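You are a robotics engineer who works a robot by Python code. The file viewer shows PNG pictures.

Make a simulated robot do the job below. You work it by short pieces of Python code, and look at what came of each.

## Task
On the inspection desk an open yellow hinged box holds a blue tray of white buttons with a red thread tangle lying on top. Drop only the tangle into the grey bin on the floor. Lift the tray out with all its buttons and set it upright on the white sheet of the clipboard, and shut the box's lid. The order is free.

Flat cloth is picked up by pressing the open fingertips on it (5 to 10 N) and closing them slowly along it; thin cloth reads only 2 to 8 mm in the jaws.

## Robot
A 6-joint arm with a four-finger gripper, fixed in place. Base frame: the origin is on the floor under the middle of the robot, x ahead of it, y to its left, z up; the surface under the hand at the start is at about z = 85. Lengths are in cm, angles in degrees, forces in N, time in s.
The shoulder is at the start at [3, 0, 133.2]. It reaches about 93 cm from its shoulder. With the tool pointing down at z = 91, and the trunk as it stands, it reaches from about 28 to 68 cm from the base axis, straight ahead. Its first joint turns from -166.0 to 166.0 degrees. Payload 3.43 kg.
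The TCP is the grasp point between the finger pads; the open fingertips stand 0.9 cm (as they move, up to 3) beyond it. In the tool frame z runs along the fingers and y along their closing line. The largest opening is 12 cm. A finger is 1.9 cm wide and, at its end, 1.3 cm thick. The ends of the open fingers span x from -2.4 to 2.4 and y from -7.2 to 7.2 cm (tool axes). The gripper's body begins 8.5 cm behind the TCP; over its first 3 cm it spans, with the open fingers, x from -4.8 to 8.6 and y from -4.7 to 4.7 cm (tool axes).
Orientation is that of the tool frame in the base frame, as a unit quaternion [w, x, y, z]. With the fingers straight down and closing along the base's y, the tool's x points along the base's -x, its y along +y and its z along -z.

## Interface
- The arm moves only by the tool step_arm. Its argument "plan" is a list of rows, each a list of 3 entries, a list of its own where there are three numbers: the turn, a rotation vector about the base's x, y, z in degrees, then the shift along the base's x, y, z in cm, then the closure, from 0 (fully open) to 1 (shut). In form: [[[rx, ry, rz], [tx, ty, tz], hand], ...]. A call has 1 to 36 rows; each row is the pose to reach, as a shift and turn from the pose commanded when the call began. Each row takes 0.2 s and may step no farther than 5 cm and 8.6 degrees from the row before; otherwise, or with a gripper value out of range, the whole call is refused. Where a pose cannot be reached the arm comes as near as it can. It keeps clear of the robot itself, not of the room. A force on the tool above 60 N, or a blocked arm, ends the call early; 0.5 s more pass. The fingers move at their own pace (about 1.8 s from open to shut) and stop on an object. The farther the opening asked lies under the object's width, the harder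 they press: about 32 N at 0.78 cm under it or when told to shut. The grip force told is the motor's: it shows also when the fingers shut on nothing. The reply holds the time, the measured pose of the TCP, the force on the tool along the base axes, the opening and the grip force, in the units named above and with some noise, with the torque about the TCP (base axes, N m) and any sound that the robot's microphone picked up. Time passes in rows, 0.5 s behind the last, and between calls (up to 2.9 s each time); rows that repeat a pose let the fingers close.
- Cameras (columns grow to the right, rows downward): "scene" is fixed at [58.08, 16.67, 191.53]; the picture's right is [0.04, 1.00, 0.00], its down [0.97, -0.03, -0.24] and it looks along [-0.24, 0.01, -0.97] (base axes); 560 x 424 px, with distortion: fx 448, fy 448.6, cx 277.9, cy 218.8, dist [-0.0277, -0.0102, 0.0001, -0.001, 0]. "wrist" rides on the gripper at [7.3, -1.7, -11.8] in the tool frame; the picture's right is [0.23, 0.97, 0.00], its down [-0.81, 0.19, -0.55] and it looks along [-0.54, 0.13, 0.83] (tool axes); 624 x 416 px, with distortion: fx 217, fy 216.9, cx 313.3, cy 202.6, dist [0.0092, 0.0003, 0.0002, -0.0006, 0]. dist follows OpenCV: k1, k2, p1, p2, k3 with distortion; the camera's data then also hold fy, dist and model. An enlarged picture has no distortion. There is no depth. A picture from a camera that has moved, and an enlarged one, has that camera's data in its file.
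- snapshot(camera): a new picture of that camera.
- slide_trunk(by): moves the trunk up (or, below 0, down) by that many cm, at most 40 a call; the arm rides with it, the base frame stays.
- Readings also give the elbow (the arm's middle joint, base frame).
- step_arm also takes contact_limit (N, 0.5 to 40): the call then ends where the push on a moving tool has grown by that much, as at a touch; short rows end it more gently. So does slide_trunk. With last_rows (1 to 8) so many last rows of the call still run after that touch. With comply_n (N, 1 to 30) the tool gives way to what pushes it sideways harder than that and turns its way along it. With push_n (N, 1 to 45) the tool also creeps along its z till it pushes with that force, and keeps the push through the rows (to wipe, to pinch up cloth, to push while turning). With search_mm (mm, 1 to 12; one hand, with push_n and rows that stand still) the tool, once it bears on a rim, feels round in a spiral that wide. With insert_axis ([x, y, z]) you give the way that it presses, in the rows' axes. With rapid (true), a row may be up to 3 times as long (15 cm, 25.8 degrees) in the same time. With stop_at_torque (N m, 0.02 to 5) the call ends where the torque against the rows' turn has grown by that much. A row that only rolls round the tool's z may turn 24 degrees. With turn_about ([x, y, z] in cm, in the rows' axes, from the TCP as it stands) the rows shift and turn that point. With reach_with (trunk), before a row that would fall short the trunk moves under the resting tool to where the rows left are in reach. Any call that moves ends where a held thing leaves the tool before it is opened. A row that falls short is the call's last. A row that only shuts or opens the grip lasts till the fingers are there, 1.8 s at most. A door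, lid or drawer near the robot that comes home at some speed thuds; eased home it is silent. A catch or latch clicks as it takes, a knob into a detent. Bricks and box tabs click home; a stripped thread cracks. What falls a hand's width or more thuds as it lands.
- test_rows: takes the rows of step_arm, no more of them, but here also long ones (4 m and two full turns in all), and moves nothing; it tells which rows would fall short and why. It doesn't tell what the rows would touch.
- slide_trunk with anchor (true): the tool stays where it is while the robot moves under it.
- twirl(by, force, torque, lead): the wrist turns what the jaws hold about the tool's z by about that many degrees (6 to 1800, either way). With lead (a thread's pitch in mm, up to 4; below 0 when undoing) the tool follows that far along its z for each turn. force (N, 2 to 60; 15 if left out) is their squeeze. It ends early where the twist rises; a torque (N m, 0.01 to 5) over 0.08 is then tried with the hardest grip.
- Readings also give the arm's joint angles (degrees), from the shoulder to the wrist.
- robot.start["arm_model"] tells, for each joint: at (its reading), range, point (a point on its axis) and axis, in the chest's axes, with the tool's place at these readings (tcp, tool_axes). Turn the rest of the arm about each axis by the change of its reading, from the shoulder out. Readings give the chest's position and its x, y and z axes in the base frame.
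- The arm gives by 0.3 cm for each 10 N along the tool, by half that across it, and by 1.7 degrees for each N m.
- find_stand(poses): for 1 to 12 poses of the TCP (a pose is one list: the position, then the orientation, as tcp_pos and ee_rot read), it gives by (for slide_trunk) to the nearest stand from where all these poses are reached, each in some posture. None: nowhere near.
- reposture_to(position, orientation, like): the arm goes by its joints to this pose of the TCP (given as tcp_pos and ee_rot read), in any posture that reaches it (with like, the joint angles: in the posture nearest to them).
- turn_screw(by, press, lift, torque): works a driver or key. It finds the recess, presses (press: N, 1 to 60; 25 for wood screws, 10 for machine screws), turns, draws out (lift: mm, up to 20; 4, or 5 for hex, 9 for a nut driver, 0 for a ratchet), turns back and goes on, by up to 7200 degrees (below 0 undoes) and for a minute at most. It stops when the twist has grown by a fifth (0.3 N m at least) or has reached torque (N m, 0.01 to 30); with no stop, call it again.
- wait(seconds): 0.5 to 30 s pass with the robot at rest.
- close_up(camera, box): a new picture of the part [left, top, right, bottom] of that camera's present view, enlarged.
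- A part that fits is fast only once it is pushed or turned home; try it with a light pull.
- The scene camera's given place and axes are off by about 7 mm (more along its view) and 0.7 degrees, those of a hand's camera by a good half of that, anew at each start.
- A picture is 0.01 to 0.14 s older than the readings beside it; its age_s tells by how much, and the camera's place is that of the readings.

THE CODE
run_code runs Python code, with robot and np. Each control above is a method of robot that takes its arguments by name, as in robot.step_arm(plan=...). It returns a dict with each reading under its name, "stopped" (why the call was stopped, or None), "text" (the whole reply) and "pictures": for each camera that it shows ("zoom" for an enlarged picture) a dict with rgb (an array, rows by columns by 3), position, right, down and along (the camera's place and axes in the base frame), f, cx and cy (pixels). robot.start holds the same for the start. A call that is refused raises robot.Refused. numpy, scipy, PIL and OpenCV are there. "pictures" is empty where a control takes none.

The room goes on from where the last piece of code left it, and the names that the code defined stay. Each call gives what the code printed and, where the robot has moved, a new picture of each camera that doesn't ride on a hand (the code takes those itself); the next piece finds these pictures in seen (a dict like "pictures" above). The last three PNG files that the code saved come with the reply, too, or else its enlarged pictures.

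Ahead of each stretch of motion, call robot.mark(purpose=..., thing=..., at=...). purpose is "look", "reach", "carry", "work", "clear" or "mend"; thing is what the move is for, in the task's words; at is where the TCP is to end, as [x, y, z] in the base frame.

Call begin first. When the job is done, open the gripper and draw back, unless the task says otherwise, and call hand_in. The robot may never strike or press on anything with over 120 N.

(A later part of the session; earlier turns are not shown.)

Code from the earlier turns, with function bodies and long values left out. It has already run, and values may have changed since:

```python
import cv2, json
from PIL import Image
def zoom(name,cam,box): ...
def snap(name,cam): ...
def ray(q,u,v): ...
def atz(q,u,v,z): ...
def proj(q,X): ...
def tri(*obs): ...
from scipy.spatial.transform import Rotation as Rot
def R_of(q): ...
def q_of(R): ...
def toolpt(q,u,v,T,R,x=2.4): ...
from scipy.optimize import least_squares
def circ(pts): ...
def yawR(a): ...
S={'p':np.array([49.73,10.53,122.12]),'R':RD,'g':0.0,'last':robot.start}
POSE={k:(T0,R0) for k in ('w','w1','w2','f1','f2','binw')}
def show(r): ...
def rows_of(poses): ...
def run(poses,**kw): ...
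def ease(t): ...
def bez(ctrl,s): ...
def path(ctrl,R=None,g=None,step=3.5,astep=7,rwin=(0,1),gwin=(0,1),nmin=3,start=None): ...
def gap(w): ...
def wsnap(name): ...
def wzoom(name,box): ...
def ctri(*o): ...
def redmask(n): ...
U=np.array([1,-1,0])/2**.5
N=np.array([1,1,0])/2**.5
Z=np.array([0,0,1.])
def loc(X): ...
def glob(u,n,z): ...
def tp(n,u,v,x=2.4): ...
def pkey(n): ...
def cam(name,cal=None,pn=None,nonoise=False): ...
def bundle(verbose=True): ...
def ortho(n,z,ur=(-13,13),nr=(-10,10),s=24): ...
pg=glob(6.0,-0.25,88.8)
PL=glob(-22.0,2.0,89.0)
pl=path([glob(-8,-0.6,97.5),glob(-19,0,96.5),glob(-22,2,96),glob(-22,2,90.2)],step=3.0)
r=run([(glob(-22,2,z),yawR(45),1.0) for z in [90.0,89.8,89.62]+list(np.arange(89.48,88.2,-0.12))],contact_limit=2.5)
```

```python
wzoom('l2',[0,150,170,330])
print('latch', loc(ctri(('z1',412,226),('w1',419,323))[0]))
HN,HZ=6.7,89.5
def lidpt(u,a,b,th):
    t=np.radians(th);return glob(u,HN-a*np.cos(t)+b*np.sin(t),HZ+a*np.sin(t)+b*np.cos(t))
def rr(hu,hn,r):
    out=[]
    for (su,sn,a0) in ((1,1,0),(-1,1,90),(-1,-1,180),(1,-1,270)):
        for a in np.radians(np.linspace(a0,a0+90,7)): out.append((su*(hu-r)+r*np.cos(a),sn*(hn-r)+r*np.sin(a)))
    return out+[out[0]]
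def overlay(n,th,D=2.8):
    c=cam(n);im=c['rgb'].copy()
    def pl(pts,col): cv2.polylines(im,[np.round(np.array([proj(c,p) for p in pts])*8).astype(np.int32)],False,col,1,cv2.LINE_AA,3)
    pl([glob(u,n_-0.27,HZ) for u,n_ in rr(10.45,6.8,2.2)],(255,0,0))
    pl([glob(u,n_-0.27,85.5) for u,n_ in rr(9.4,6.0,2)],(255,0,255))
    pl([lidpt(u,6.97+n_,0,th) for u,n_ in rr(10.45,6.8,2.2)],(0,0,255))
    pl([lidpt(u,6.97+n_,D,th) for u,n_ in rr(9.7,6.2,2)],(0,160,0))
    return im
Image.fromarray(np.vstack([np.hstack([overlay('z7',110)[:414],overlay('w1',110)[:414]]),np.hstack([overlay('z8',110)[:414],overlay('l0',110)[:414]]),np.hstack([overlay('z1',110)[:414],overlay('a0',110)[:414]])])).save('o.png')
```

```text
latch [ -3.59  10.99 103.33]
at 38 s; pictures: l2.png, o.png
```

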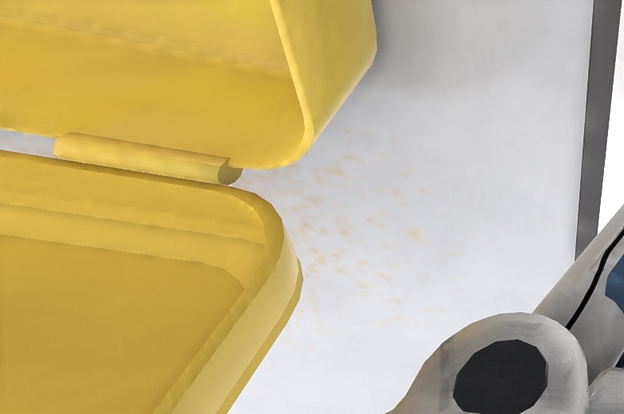

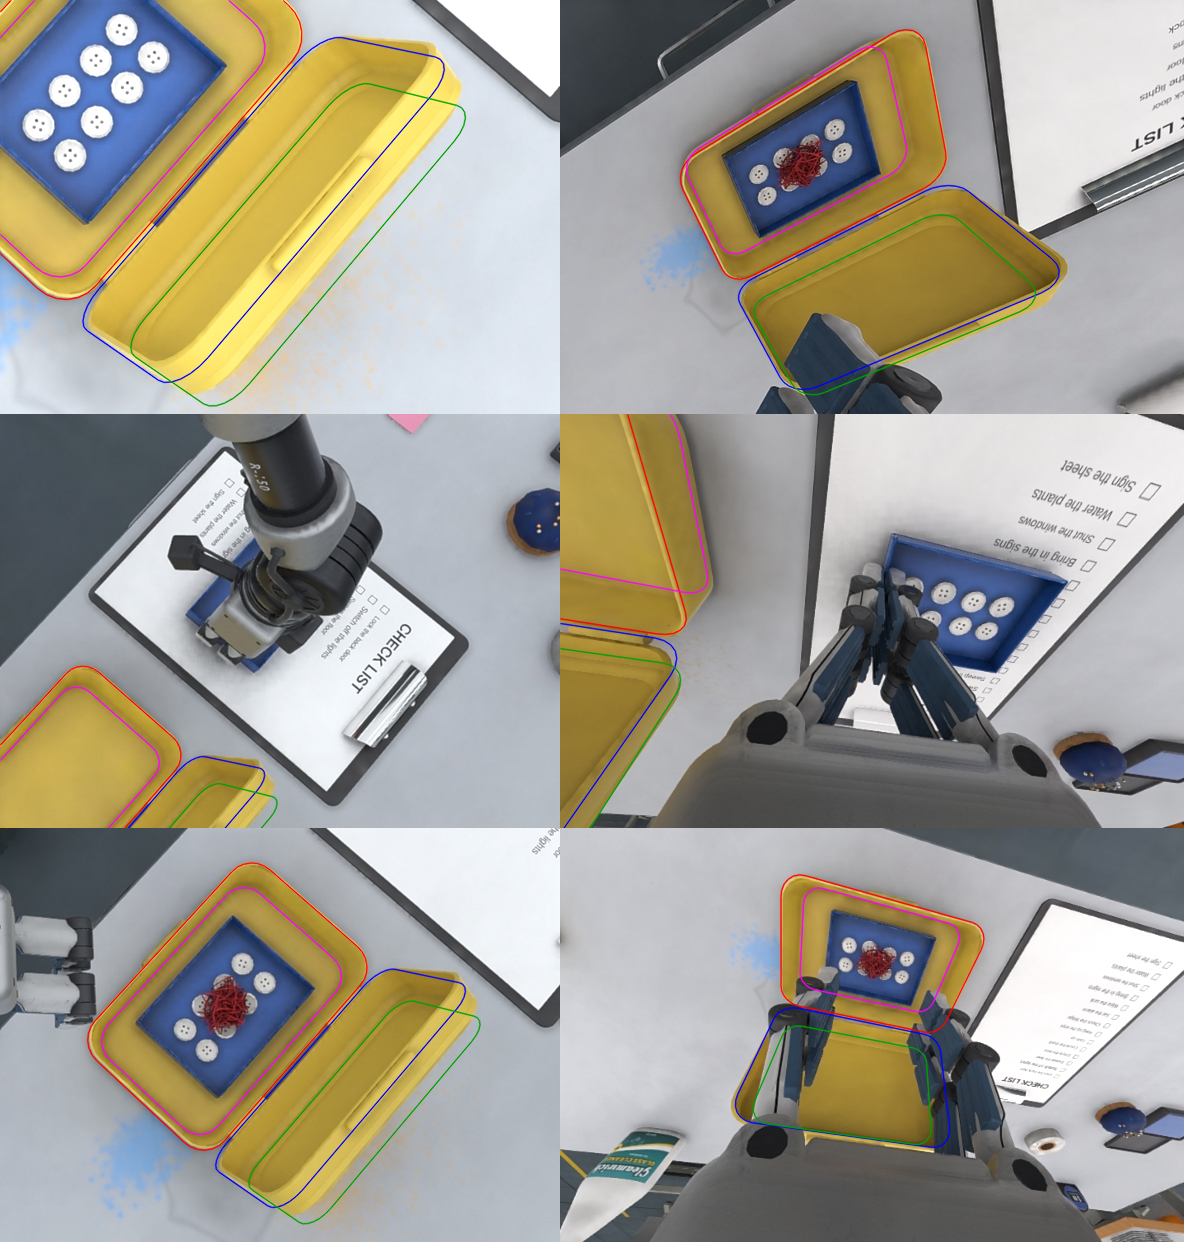

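```python
print('hinge ends',loc(ctri(('l2',57,146),('z7',247,119),('w2',477,336),('b2',339,342))[0]),loc(ctri(('l2',230,171),('z7',291,66),('w2',581,285))[0]))
HN,HZ=6.8,89.7
def overlay(n,th,D=2.8,b0=0.2):
    c=cam(n);im=c['rgb'].copy()
    def pl(pts,col): cv2.polylines(im,[np.round(np.array([proj(c,p) for p in pts])*8).astype(np.int32)],False,col,1,cv2.LINE_AA,3)
    pl([glob(u,n_-0.27,89.5) for u,n_ in rr(10.45,6.8,2.2)],(255,0,0))
    pl([lidpt(u,7.07+n_,b0,th) for u,n_ in rr(10.45,6.8,2.2)],(0,0,255))
    pl([lidpt(u,7.07+n_,D,th) for u,n_ in rr(9.7,6.1,2)],(0,160,0))
    return im
Image.fromarray(np.vstack([np.hstack([overlay('z7',105)[:414],overlay('w1',105)[:414]]),np.hstack([overlay('z8',105)[:414],overlay('l2',105)[:414]])])).save('o.png')
zoom('z9','scene',[385,258,430,298]);zoom('z10','scene',[325,315,375,355])
```

```text
hinge ends [-3.93  6.72 89.89] [-7.96  6.73 89.81]
at 38 s; pictures: o.png, z9.png, z10.png
```

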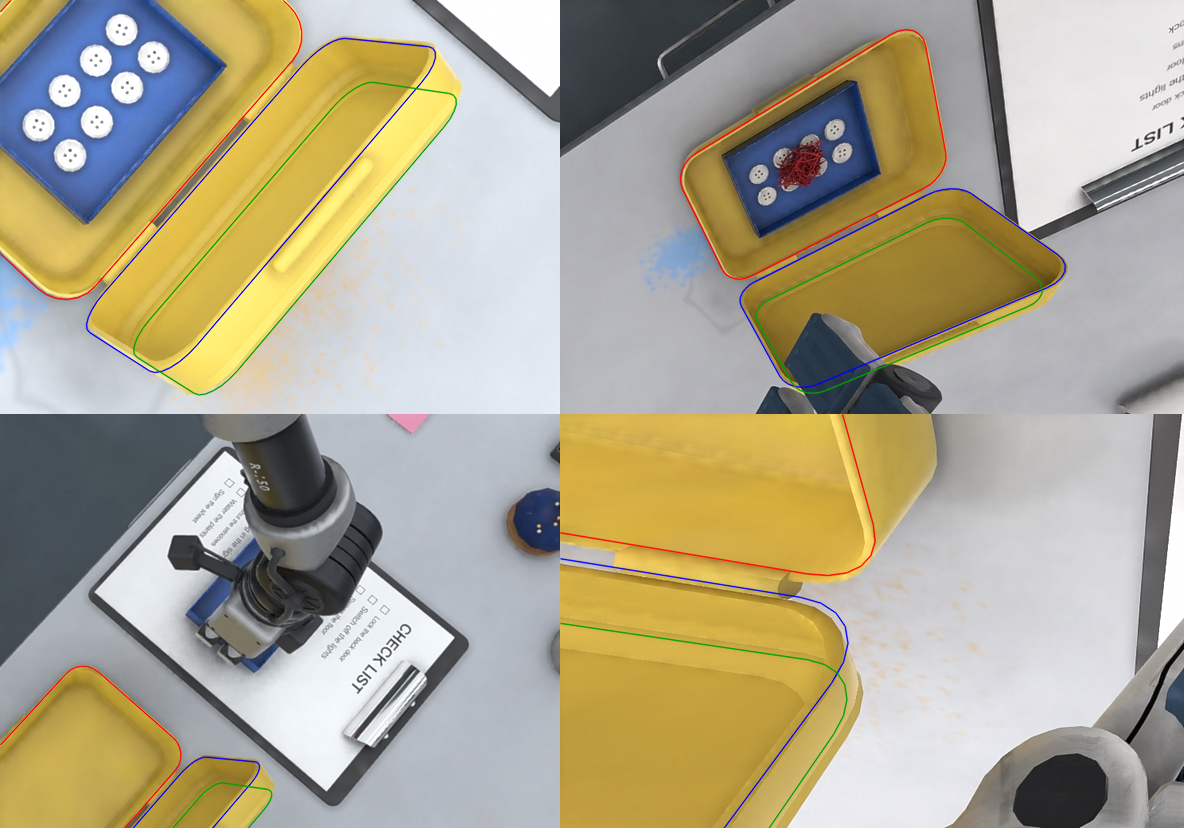

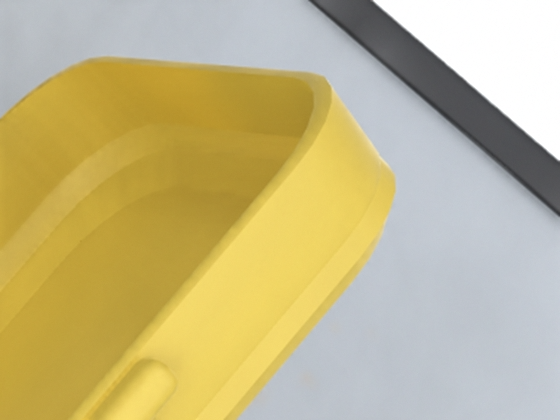

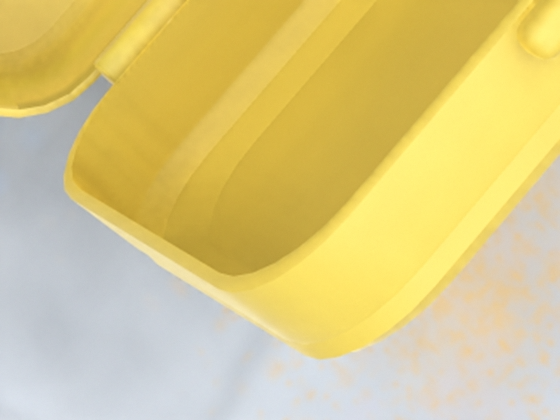

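```python
HN,HZ=6.75,89.8;D=3.1;W=6.2;EXT=2.4;AB=10.5
def psi_of(th): return float(np.interp(th,[-10,0,10,40,70,90,105],[48,48,51,64,78,86,89]))
def lidpose(th,D=D,extra=0.0):
    ps=psi_of(th);t=np.radians(ps);h=-np.cos(t)*N+np.sin(t)*Z;c=-np.sin(t)*N-np.cos(t)*Z
    B=lidpt(0,AB,D,th);E=lidpt(0,12.8,D,th);B=B+c*min(0,(E-B)@c)-c*extra
    R=Rot.from_rotvec(np.cross(Z,-N)*(90-ps),degrees=True)*yawR(-45)
    assert np.allclose(R.apply([0,0,-1]),h,atol=1e-6)
    return (B+c*W/2+h*EXT,R,gap(W))
pc=S['p'].copy()
rel=[(pc+0.2*U+0.12*Z,yawR(45),gap(1.25))]*2
L0=lidpose(105,extra=1.2)
up=path([rel[0][0]+16*Z,glob(-20,5,113),L0[0]+15*Z,L0[0]],L0[1],g=gap(W),step=4.2,astep=8.4,rwin=(0.2,0.95),gwin=(0.25,0.6),start=rel[0])
print(len(up))
for p_,R_,g_ in up: print(loc(p_),round(np.degrees((R_*L0[1].inv()).magnitude())),round(12-12*g_,1))
arc=[lidpose(t) for t in np.arange(105,-1,-15)]
for a in arc: print(loc(a[0]))
print(robot.test_rows(plan=rows_of(rel+up[1::2]+[up[-1]]+arc))['text'])
```

```text
23
[-21.85   2.09  89.21] 90 1.2
[-21.85   2.09  89.83] 90 1.2
[-21.84   2.1   90.85] 90 1.2
[-21.81   2.14  92.26] 90 1.2
[-21.74   2.21  94.02] 90 1.2
[-21.58   2.34  96.09] 89 1.4
[-21.28   2.58  98.43] 86 2.0
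[-20.73   2.94 100.96] 82 2.6
[-19.8    3.47 103.55] 76 3.2
[-18.4    4.19 106.02] 70 3.9
[-16.47   5.09 108.17] 63 4.5
[-14.1    6.11 109.78] 55 5.1
[-11.44   7.17 110.76] 47 5.7
[ -8.71   8.19 111.05] 39 6.2
[ -6.1    9.13 110.65] 31 6.2
[ -3.84   9.9  109.61] 23 6.2
[ -2.13  10.47 108.1 ] 16 6.2
[ -1.01  10.83 106.38] 11 6.2
[ -0.4   11.03 104.74] 6 6.2
[ -0.12  11.12 103.36] 3 6.2
[ -0.02  11.15 102.35] 1 6.2
[ -0.    11.15 101.73] 0 6.2
[ -0.    11.15 101.52] 0 6.2
[ -0.     9.95 101.5 ]
[  0.     6.75 102.49]
[ -0.     3.56 102.57]
[  0.     0.53 101.85]
[  0.    -2.29 100.37]
[-0.   -4.68 98.24]
[-0.   -6.51 95.57]
[-0.   -7.66 92.61]
would fall short: row 19, 20, 21, 22 (row 19: the arm can't take that pose from this posture; short by 1.9 cm and 4.0 degrees; another posture of the arm reaches the last pose; with reach_with the robot looks for a place from which the rows are in reach)
at 38 s; pictures: scene
```

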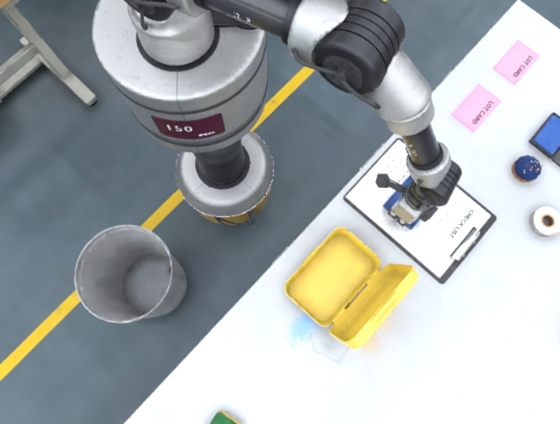

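```python
AM=robot.start['arm_model']
def fk(q,dz=0):
    M=np.eye(4)
    for i in range(7):
        ax=np.array(AM['axis'][i]);pt=np.array(AM['point'][i])
        if not ax.any():continue
        Rm=Rot.from_rotvec(ax/np.linalg.norm(ax)*(q[i]-AM['at'][i]),degrees=True).as_matrix();T=np.eye(4);T[:3,:3]=Rm;T[:3,3]=pt-Rm@pt;M=M@T
    return M[:3,:3]@AM['tcp']+M[:3,3]+[0,0,133.2+dz],Rot.from_matrix(M[:3,:3]@np.array(AM['tool_axes']).T)
def ik(p,R,q0,dz=0):
    def f(x):
        q=np.insert(x,2,0);a,b=fk(q,dz);return np.r_[a-p,(b*R.inv()).as_rotvec()*20]
    s=least_squares(f,np.delete(q0,2));return np.insert(s.x,2,0),np.linalg.norm(s.fun)
print(S['last']['chest position'],fk(S['last']['joint angles'])[0])
for dz in (0,-12,-22):
    q=np.array([-37,60,0,70,0,45,80.])
    print('dz',dz)
    for t in np.arange(105,-1,-15):
        a=lidpose(t);q,e=ik(a[0],a[1],q,dz);print(t,psi_of(t),np.round(q),round(e,2))
```

```text
[-0.08, 0.02, 133.14] [33.41 47.48 88.78]
dz 0
105 89.0 [-36.  70.   0.  55.   0.  54.  81.] 0.0
90 86.0 [-35.  61.   0.  73.   1.  42.  80.] 0.0
75 80.0 [-34.  54.   0.  89.   4.  27.  76.] 0.0
60 73.33333333333333 [-33.  50.   0. 103.  18.  11.  60.] 0.0
45 66.33333333333333 [-31.  49.   0. 114. -39.  -9. 116.] 0.0
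30 59.66666666666667 [-29.  53.   0. 122. -19. -25.  94.] 0.0
15 53.166666666666664 [-28.  59.   0. 126. -16. -41.  88.] 0.0
0 48.0 [-26.  67.   0. 126. -16. -54.  85.] 0.0
dz -12
105 89.0 [-36.  59.   0.  56.   0.  65.  81.] 0.0
90 86.0 [-35.  49.   0.  72.   1.  54.  80.] 0.0
75 80.0 [-34.  41.   0.  89.   3.  40.  77.] 0.0
60 73.33333333333333 [-33.  35.   0. 104.   8.  25.  71.] 0.0
45 66.33333333333333 [-31.  32.   0. 117.  34.  10.  43.] 0.0
30 59.66666666666667 [-29.  33.   0. 127. 138.  12. -63.] 0.0
15 53.166666666666664 [-28.  37.   0. 134. 158.  28. -84.] 0.0
0 48.0 [-26.  45.   0. 137. 161.  43. -91.] 0.0
dz -22
105 89.0 [-36.  54.   0.  48.   0.  77.  81.] 0.0
90 86.0 [-35.  43.   0.  66.   1.  67.  80.] 0.0
75 80.0 [-34.  33.   0.  84.   2.  53.  78.] 0.0
60 73.33333333333333 [-33.  26.   0.  99.   6.  39.  74.] 0.0
45 66.33333333333333 [-31.  21.   0. 113.  14.  24.  65.] 0.0
30 59.66666666666667 [-29.  18.   0. 125.  47.  11.  30.] 0.0
15 53.166666666666664 [-28.  20.   0. 134. 132.  14. -57.] 0.0
0 48.0 [-26.  25.   0. 140. 152.  28. -80.] 0.0
at 38 s; pictures: none, as the robot has not moved
```

```python
def psi_of(th): return float(np.interp(th,[-10,0,55,70,90,105],[80,80,82,84,87,89]))
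q=np.array([-37,60,0,70,0,45,80.])
for t in np.arange(105,-1,-15):
    a=lidpose(t);q,e=ik(a[0],a[1],q);print(t,psi_of(t),np.round(q),round(e,2))
arc=[lidpose(t) for t in np.arange(105,-1,-15)]
tx=robot.test_rows(plan=rows_of(rel+up+arc))['text'];print(tx);assert 'every row' in tx
robot.mark(purpose='clear',thing='blue tray',at=[float(x) for x in rel[0][0]])
r=run(rel)
assert r['finger_gap']>0.8
robot.mark(purpose='reach',thing="box's lid",at=[float(x) for x in L0[0]])
r=run(up)
wsnap('m0');zoom('z11','scene',[330,125,510,295]);zoom('z12','scene',[280,215,440,360])
```

```text
105 89.0 [-36.  70.   0.  55.   0.  54.  81.] 0.0
90 87.0 [-35.  62.   0.  71.   1.  44.  80.] 0.0
75 84.75 [-35.  56.   0.  83.   2.  35.  78.] 0.0
60 82.66666666666667 [-34.  52.   0.  93.   3.  27.  76.] 0.0
45 81.63636363636364 [-33.  51.   0. 101.   5.  21.  74.] 0.0
30 81.0909090909091 [-33.  51.   0. 106.   8.  15.  70.] 0.0
15 80.54545454545455 [-32.  53.   0. 109.  13.   9.  64.] 0.0
0 80.0 [-32.  56.   0. 110.  30.   5.  47.] 0.0
every row is in reach
{'stopped': None, 'clock': 38.9, 'tcp_pos': [33.52, 47.35, 88.91], 'ee_rot': [0.002, -0.383, 0.924, -0.002], 'wrist_force': [-0.6, 0.4, 0.5], 'torque': [0.0, 0.03, 0.02], 'finger_gap': 1.22, 'finger_force': 0.1, 'joint angles': [-57.3, 74.9, 0.0, 71.4, -0.6, 33.7, 12.8]}
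{'stopped': None, 'clock': 43.9, 'tcp_pos': [55.47, 38.49, 101.26], 'ee_rot': [0.004, 0.382, 0.924, 0.003], 'wrist_force': [-0.3, 0.3, 0.5], 'torque': [0.0, 0.0, -0.01], 'finger_gap': 6.17, 'finger_force': 0.0, 'joint angles': [-36.2, 73.1, 0.0, 48.3, -0.2, 58.0, 81.2]}
at 44 s; pictures: scene, m0.png, z11.png, z12.png
```

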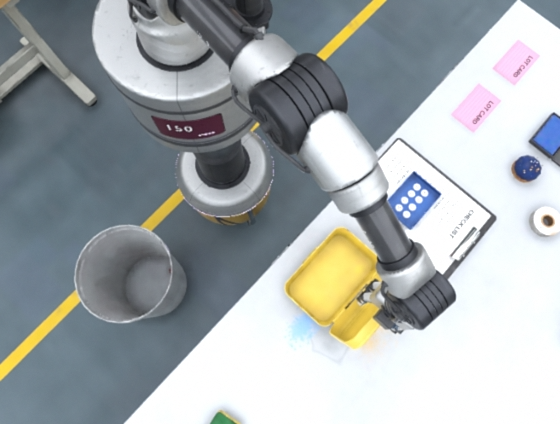

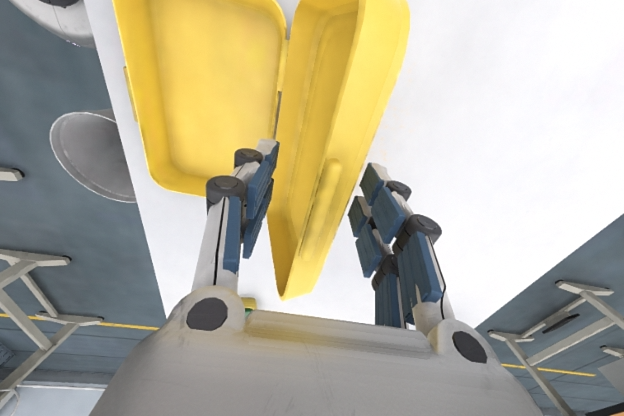

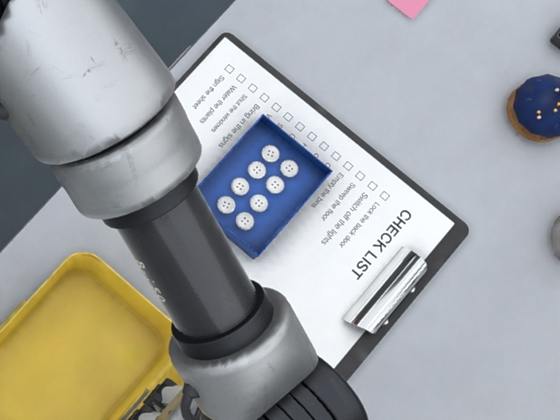

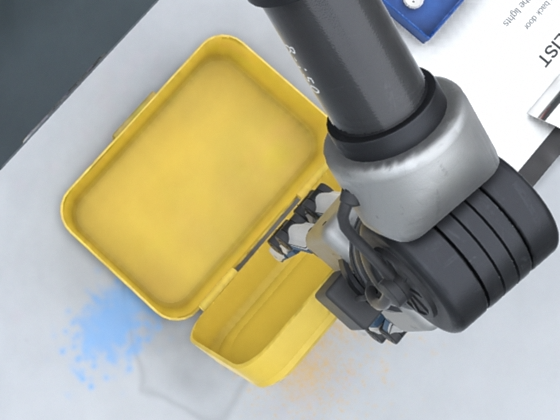

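```python
def psi_of(th): return float(np.interp(th,[-10,0,55,70,90,105],[85,85,84,85,87,89]))
ths=[105,102,97,91,84,77,71,66,62,59,58]
pl=[lidpose(105,extra=0.7)]+[lidpose(t) for t in ths]
robot.mark(purpose='work',thing="box's lid",at=[float(x) for x in lidpose(0)[0]])
r=run(pl)
wsnap('n0');zoom('z13','scene',[280,215,440,360])
Image.fromarray(np.hstack([overlay('m0',105,3.1),overlay('n0',58,3.1)])).save('o.png')
```

```text
{'stopped': None, 'clock': 46.5, 'tcp_pos': [47.88, 30.71, 102.26], 'ee_rot': [0.02, 0.384, 0.922, 0.046], 'wrist_force': [-0.1, 0.2, 0.5], 'torque': [0.0, 0.02, 0.02], 'finger_gap': 6.21, 'finger_force': 0.5, 'joint angles': [-33.9, 52.6, 0.0, 92.8, 2.1, 29.0, 77.4]}
at 47 s; pictures: scene, n0.png, z13.png, o.png
```

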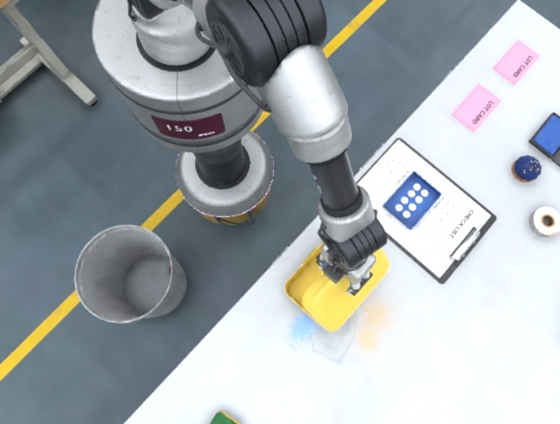

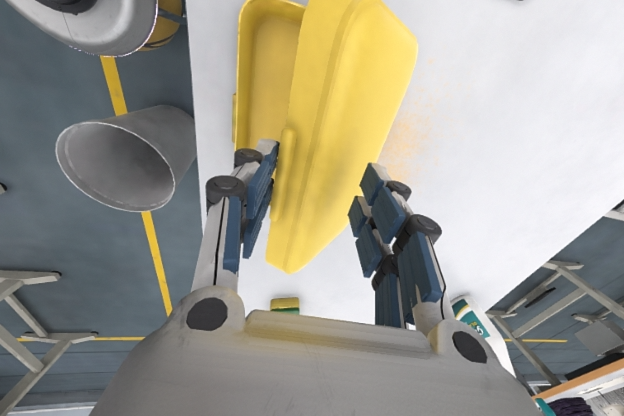

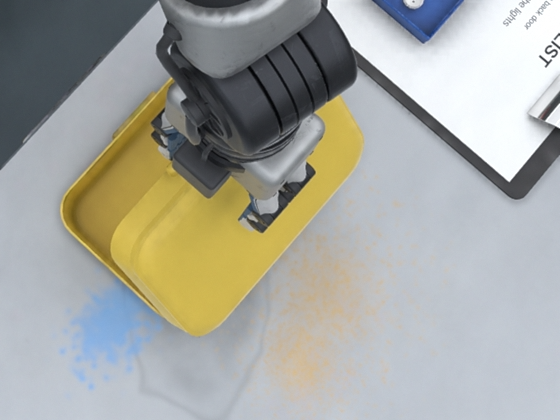

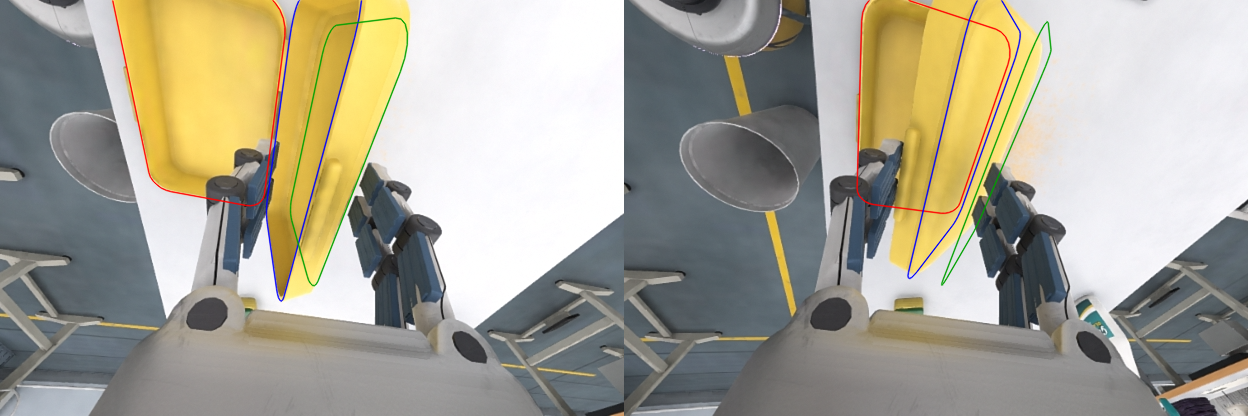

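```python
wzoom('n1',[225,105,385,265])
c=cam('n0')
def ext(w): return 2.5+np.sqrt(5.75**2-(w/2-1.5)**2)-np.sqrt(5.75**2-(5.47/2-1.5)**2)
for th in (46,47,48,49,50,51):
    pts=np.array([proj(c,lidpt(u,13.87,0.1,th)) for u in np.linspace(-8,8,50)]);print(th,np.interp([30,100,240],pts[:,1],pts[:,0]))
print('seen',[301,291,268])
T,R=POSE['n0']
for th in (48,49,50):
    print(th,[R.inv().apply(lidpt(0,a,b,th)-T) for a,b in ((13.87,0.1),(14.5,0.6))])
im=overlay('n1',49,3.1);cc=cam('n1')
for a,b in((14.5,0.6),(13.8,1.1)):
    cv2.line(im,tuple(int(x) for x in proj(cc,lidpt(-3.6,a,b,49))),tuple(int(x) for x in proj(cc,lidpt(3.6,a,b,49))),(0,0,0),1)
Image.fromarray(np.hstack([overlay('n0',49,3.1)[:414],im[:414]])).save('o.png')
print([round(ext(w),2) for w in (0,3,6.2,9,10.5,12)])
```

```text
46 [286.58 277.76 259.75]
47 [290.17 280.89 261.86]
48 [293.84 284.15 264.06]
49 [297.62 287.52 266.33]
50 [301.53 291.02 268.69]
51 [305.56 294.63 271.12]
seen [301, 291, 268]
48 [array([ 0.06, -3.04,  1.79]), array([ 0.05, -3.01,  0.99])]
49 [array([ 0.06, -2.84,  1.65]), array([ 0.05, -2.8 ,  0.85])]
50 [array([ 0.06, -2.64,  1.51]), array([ 0.06, -2.58,  0.71])]
[np.float64(2.44), np.float64(2.63), np.float64(2.41), np.float64(1.79), np.float64(1.24), np.float64(0.46)]
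at 47 s; pictures: n1.png, o.png
```

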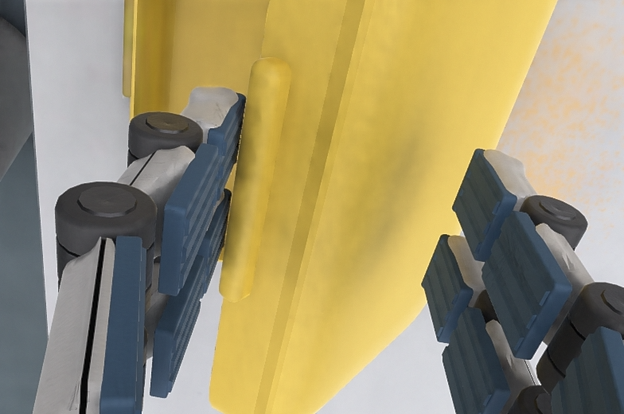

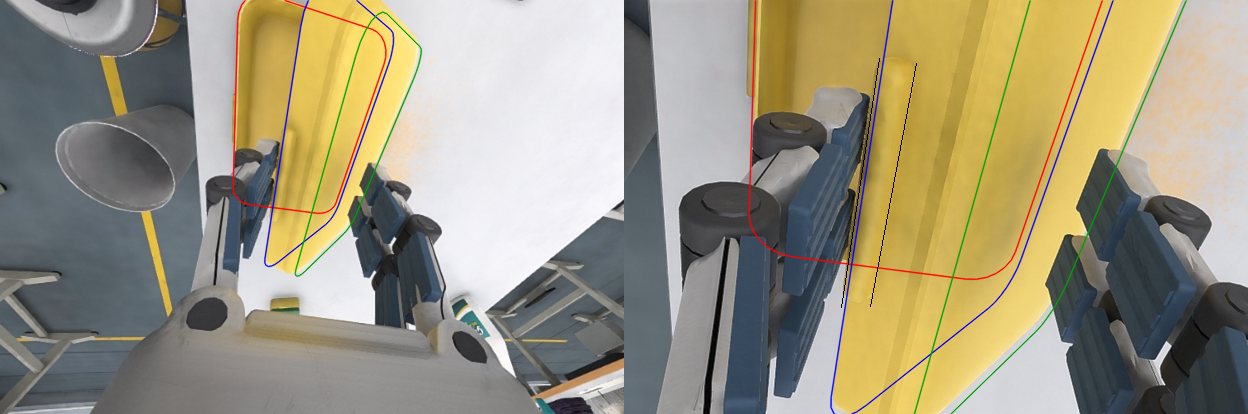

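```python
def frame(ps):
    t=np.radians(ps);return -np.cos(t)*N+np.sin(t)*Z,-np.sin(t)*N-np.cos(t)*Z,Rot.from_rotvec(np.cross(Z,-N)*(90-ps),degrees=True)*yawR(-45)
def frontpose(th,ps,w,s,fwd=0):
    h,c,R=frame(ps);F=lidpt(0,14.5,0.2,th)-s*h+fwd*c
    return (F-c*w/2+h*ext(w),R,gap(w)),F,F-c*w
def lidco(X,th):
    l=loc(X);t=np.radians(th);dn,dz=l[1]-HN,l[2]-HZ;return np.array([-dn*np.cos(t)+dz*np.sin(t),dn*np.sin(t)+dz*np.cos(t)])
ths=[48,46,43,40,36.5,33,29.5,26,23,20,17.5,15,13,11.5,10,9,8.3]
pl=[];q=np.array(S['last']['joint angles'])
print(loc(S['p']))
for th in ths:
    ps=np.interp(th,[20,49],[79,84]);w=np.interp(th,[26,48],[11,6.2]);s=np.interp(th,[8,15,28,49],[0.55,0.9,1.3,1.35])
    a,F,B=frontpose(th,ps,w,s);pl.append(a);q,e=ik(a[0],a[1],q);print(th,loc(a[0]),'F',loc(F),'B',lidco(B,th),round(w,1),np.round(q))
print(robot.test_rows(plan=rows_of(pl))['text'])
```

```text
[  0.     0.49 102.42]
48 [ -0.     0.16 102.1 ] F [-0.   -2.66 99.37] B [9.78 4.44] 6.2 [-34.  52.   0.  94.   3.  28.  77.]
46 [  0.     0.   101.74] F [ 0.   -3.03 99.04] B [9.4  4.65] 6.6 [-34.  53.   0.  94.   3.  27.  76.]
43 [  0.    -0.21 101.16] F [ 0.   -3.55 98.51] B [8.79 4.93] 7.3 [-34.  53.   0.  95.   3.  25.  76.]
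40 [ -0.    -0.39 100.54] F [-0.   -4.05 97.96] B [8.16 5.17] 7.9 [-34.  53.   0.  96.   4.  23.  75.]
36.5 [-0.   -0.56 99.75] F [-0.   -4.6  97.28] B [7.38 5.38] 8.7 [-34.  54.   0.  97.   4.  21.  74.]
33 [ 0.   -0.67 98.91] F [ 0.   -5.1  96.57] B [6.56 5.53] 9.5 [-33.  55.   0.  97.   5.  19.  74.]
29.5 [-0.   -0.73 98.  ] F [-0.   -5.56 95.83] B [5.71 5.61] 10.2 [-33.  56.   0.  97.   6.  18.  73.]
26 [-0.   -0.74 97.07] F [-0.   -5.98 95.12] B [4.87 5.66] 11.0 [-33.  57.   0.  98.   7.  16.  71.]
23 [-0.   -1.09 96.52] F [-0.   -6.31 94.52] B [4.69 5.31] 11.0 [-33.  57.   0.  99.   9.  14.  70.]
20 [ 0.   -1.4  95.96] F [-0.   -6.61 93.91] B [4.53 4.96] 11.0 [-33.  58.   0.  99.  11.  12.  68.]
17.5 [ 0.   -1.63 95.44] F [ 0.   -6.83 93.39] B [4.37 4.59] 11.0 [-33.  58.   0. 100.  11.  12.  67.]
15 [ 0.   -1.83 94.91] F [-0.   -7.03 92.86] B [4.22 4.21] 11.0 [-33.  59.   0. 100.  12.  11.  66.]
13 [ 0.   -1.98 94.52] F [ 0.   -7.18 92.47] B [4.13 3.94] 11.0 [-33.  59.   0. 100.  13.  10.  65.]
11.5 [ 0.   -2.08 94.22] F [-0.   -7.28 92.18] B [4.06 3.74] 11.0 [-33.  60.   0. 100.  13.  10.  65.]
10 [ 0.   -2.17 93.92] F [-0.   -7.37 91.88] B [4.   3.54] 11.0 [-33.  60.   0. 100.  14.  10.  64.]
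9 [-0.   -2.22 93.72] F [-0.   -7.43 91.68] B [3.96 3.4 ] 11.0 [-33.  60.   0. 100.  14.   9.  64.]
8.3 [ 0.   -2.26 93.58] F [-0.   -7.46 91.54] B [3.93 3.3 ] 11.0 [-33.  61.   0. 100.  14.   9.  64.]
every row is in reach
at 47 s; pictures: scene
```

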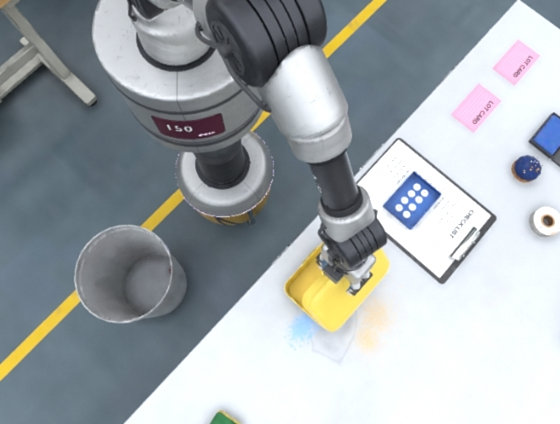

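```python
pl=pl[:-1];e=pl[-1]
pl+=[(e[0]-N*f-Z*d,e[1],e[2]) for f,d in ((0.1,0.1),(0.22,0.18),(0.38,0.24),(0.6,0.28),(0.9,0.28))]
robot.mark(purpose='work',thing="box's lid",at=[float(x) for x in pl[-1][0]])
r=run(pl,contact_limit=5)
wsnap('p0');wzoom('p1',[170,90,450,280]);zoom('z14','scene',[280,215,440,360])
```

```text
{'stopped': None, 'clock': 52.0, 'tcp_pos': [45.42, 28.13, 93.42], 'ee_rot': [0.038, 0.383, 0.919, 0.088], 'wrist_force': [1.1, 0.0, -0.4], 'torque': [-0.01, 0.0, 0.02], 'finger_gap': 10.97, 'finger_force': 0.1, 'joint angles': [-32.7, 60.2, 0.0, 101.6, 15.7, 7.7, 62.6]}
  > heard: click
at 52 s; pictures: scene, p0.png, p1.png, z14.png
```

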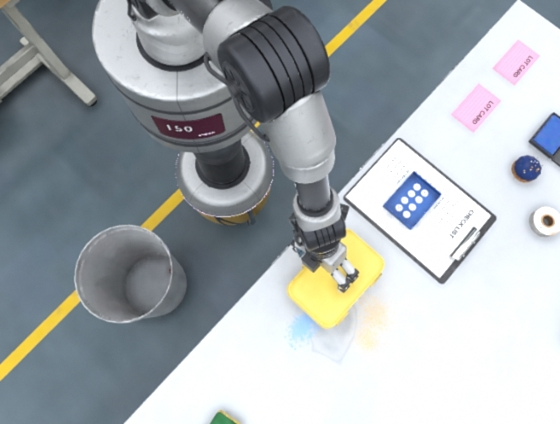

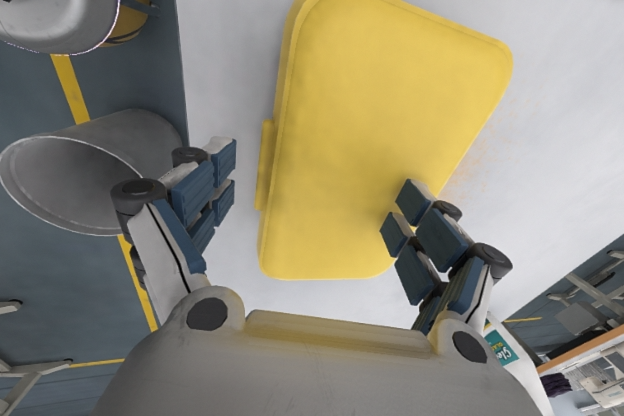

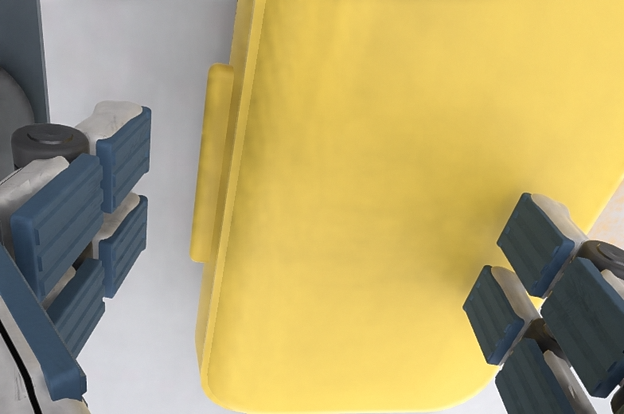

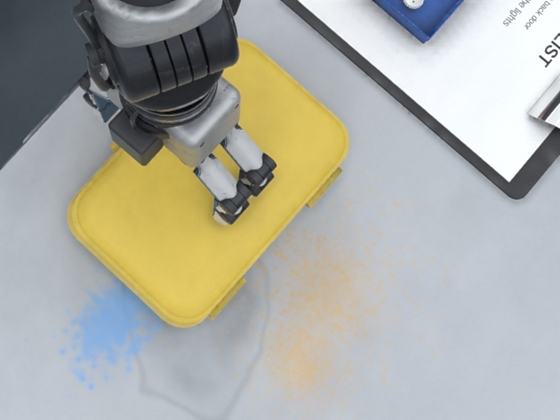

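```python
c=cam('p1');cn=cam('n1')
# tab ends, taken in the lid frame from the earlier view, then compared
for th in (-2,0,2,4):
    print(th,proj(c,lidpt(-3.55,14.45,0.6,th)),proj(c,lidpt(3.55,14.45,0.6,th)))
print('seen',(209,65),(191,259))
Image.fromarray(np.hstack([overlay('p0',0,3.1)[:414],overlay('z14',0,3.1)[:414]])).save('o.png')
```

```text
-2 [180.8   50.93] [167.48 249.33]
0 [180.37  55.65] [166.84 257.6 ]
2 [180.59  60.77] [166.69 266.28]
4 [181.52  66.33] [167.07 275.38]
seen (209, 65) (191, 259)
at 52 s; pictures: o.png
```

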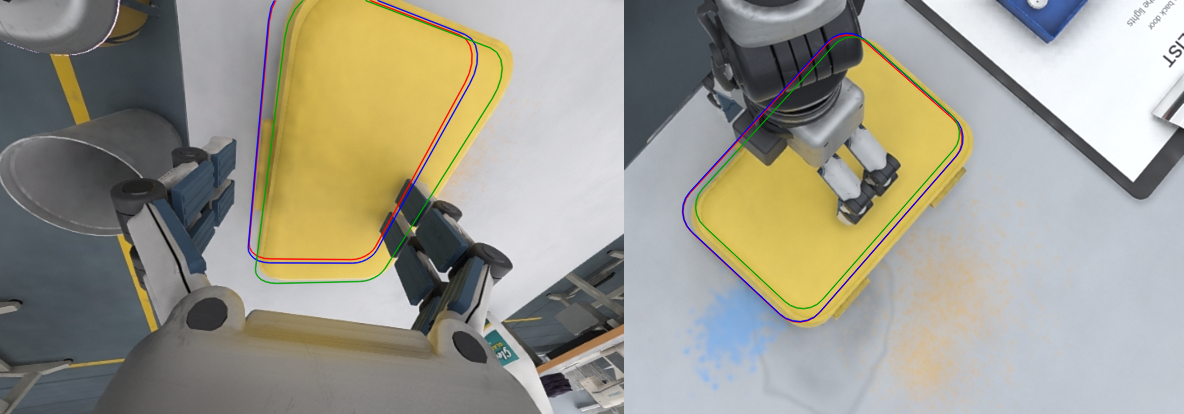

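```python
E=glob(0,-17,107)
pl=path([S['p']+7*Z-1*N,E],yawR(-45),g=0.0,step=3.8,gwin=(0.3,0.7))
tx=robot.test_rows(plan=rows_of(pl))['text'];print(tx);assert 'every row' in tx
robot.mark(purpose='clear',thing="box's lid",at=[float(x) for x in E])
r=run(pl)
wsnap('q0');c=cam('q0');m=proj(c,glob(0,-3,90));wzoom('q1',[m[0]-110,max(0,m[1]-110),m[0]+110,m[1]+90]);zoom('z15','scene',[275,130,510,340])
```

```text
every row is in reach
{'stopped': None, 'clock': 54.0, 'tcp_pos': [35.48, 18.29, 106.95], 'ee_rot': [0.002, 0.383, 0.924, 0.001], 'wrist_force': [0.3, -0.1, 0.0], 'torque': [-0.02, -0.01, -0.04], 'finger_gap': 11.9, 'finger_force': 0.1, 'joint angles': [-29.6, 32.7, 0.0, 126.6, -0.5, 20.6, 75.2]}
at 54 s; pictures: scene, q0.png, q1.png, z15.png
```

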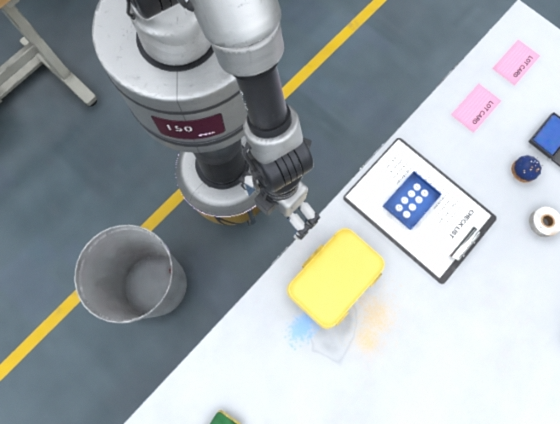

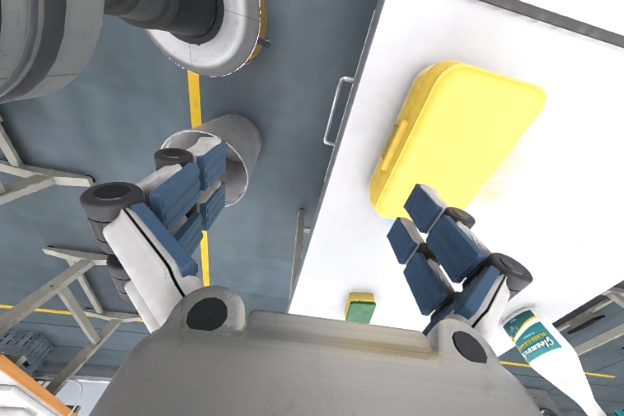

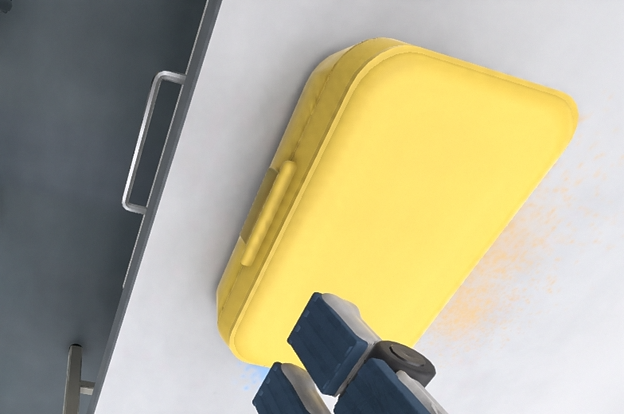

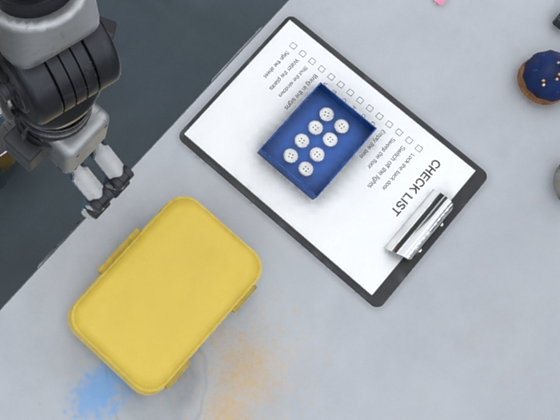

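```python
wzoom('q2',[385,55,465,135]);wzoom('q3',[355,145,425,225])
```

```text
at 54 s; pictures: q2.png, q3.png
```

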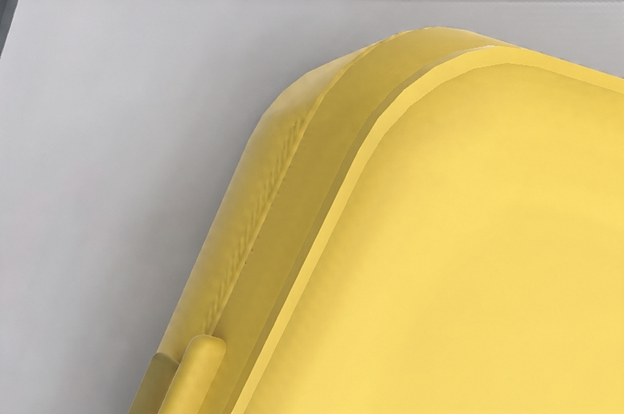

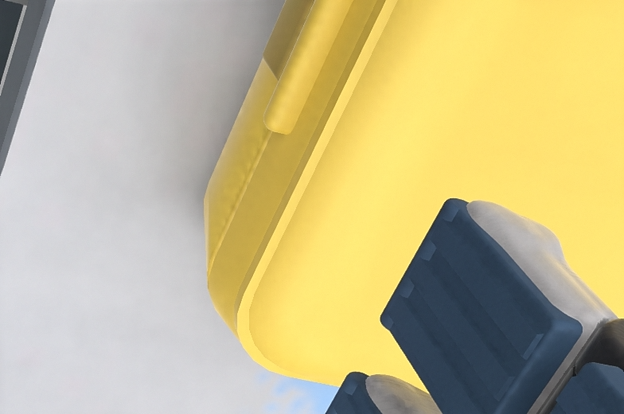

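Request:
hand_in()

```text
Handed in.
```

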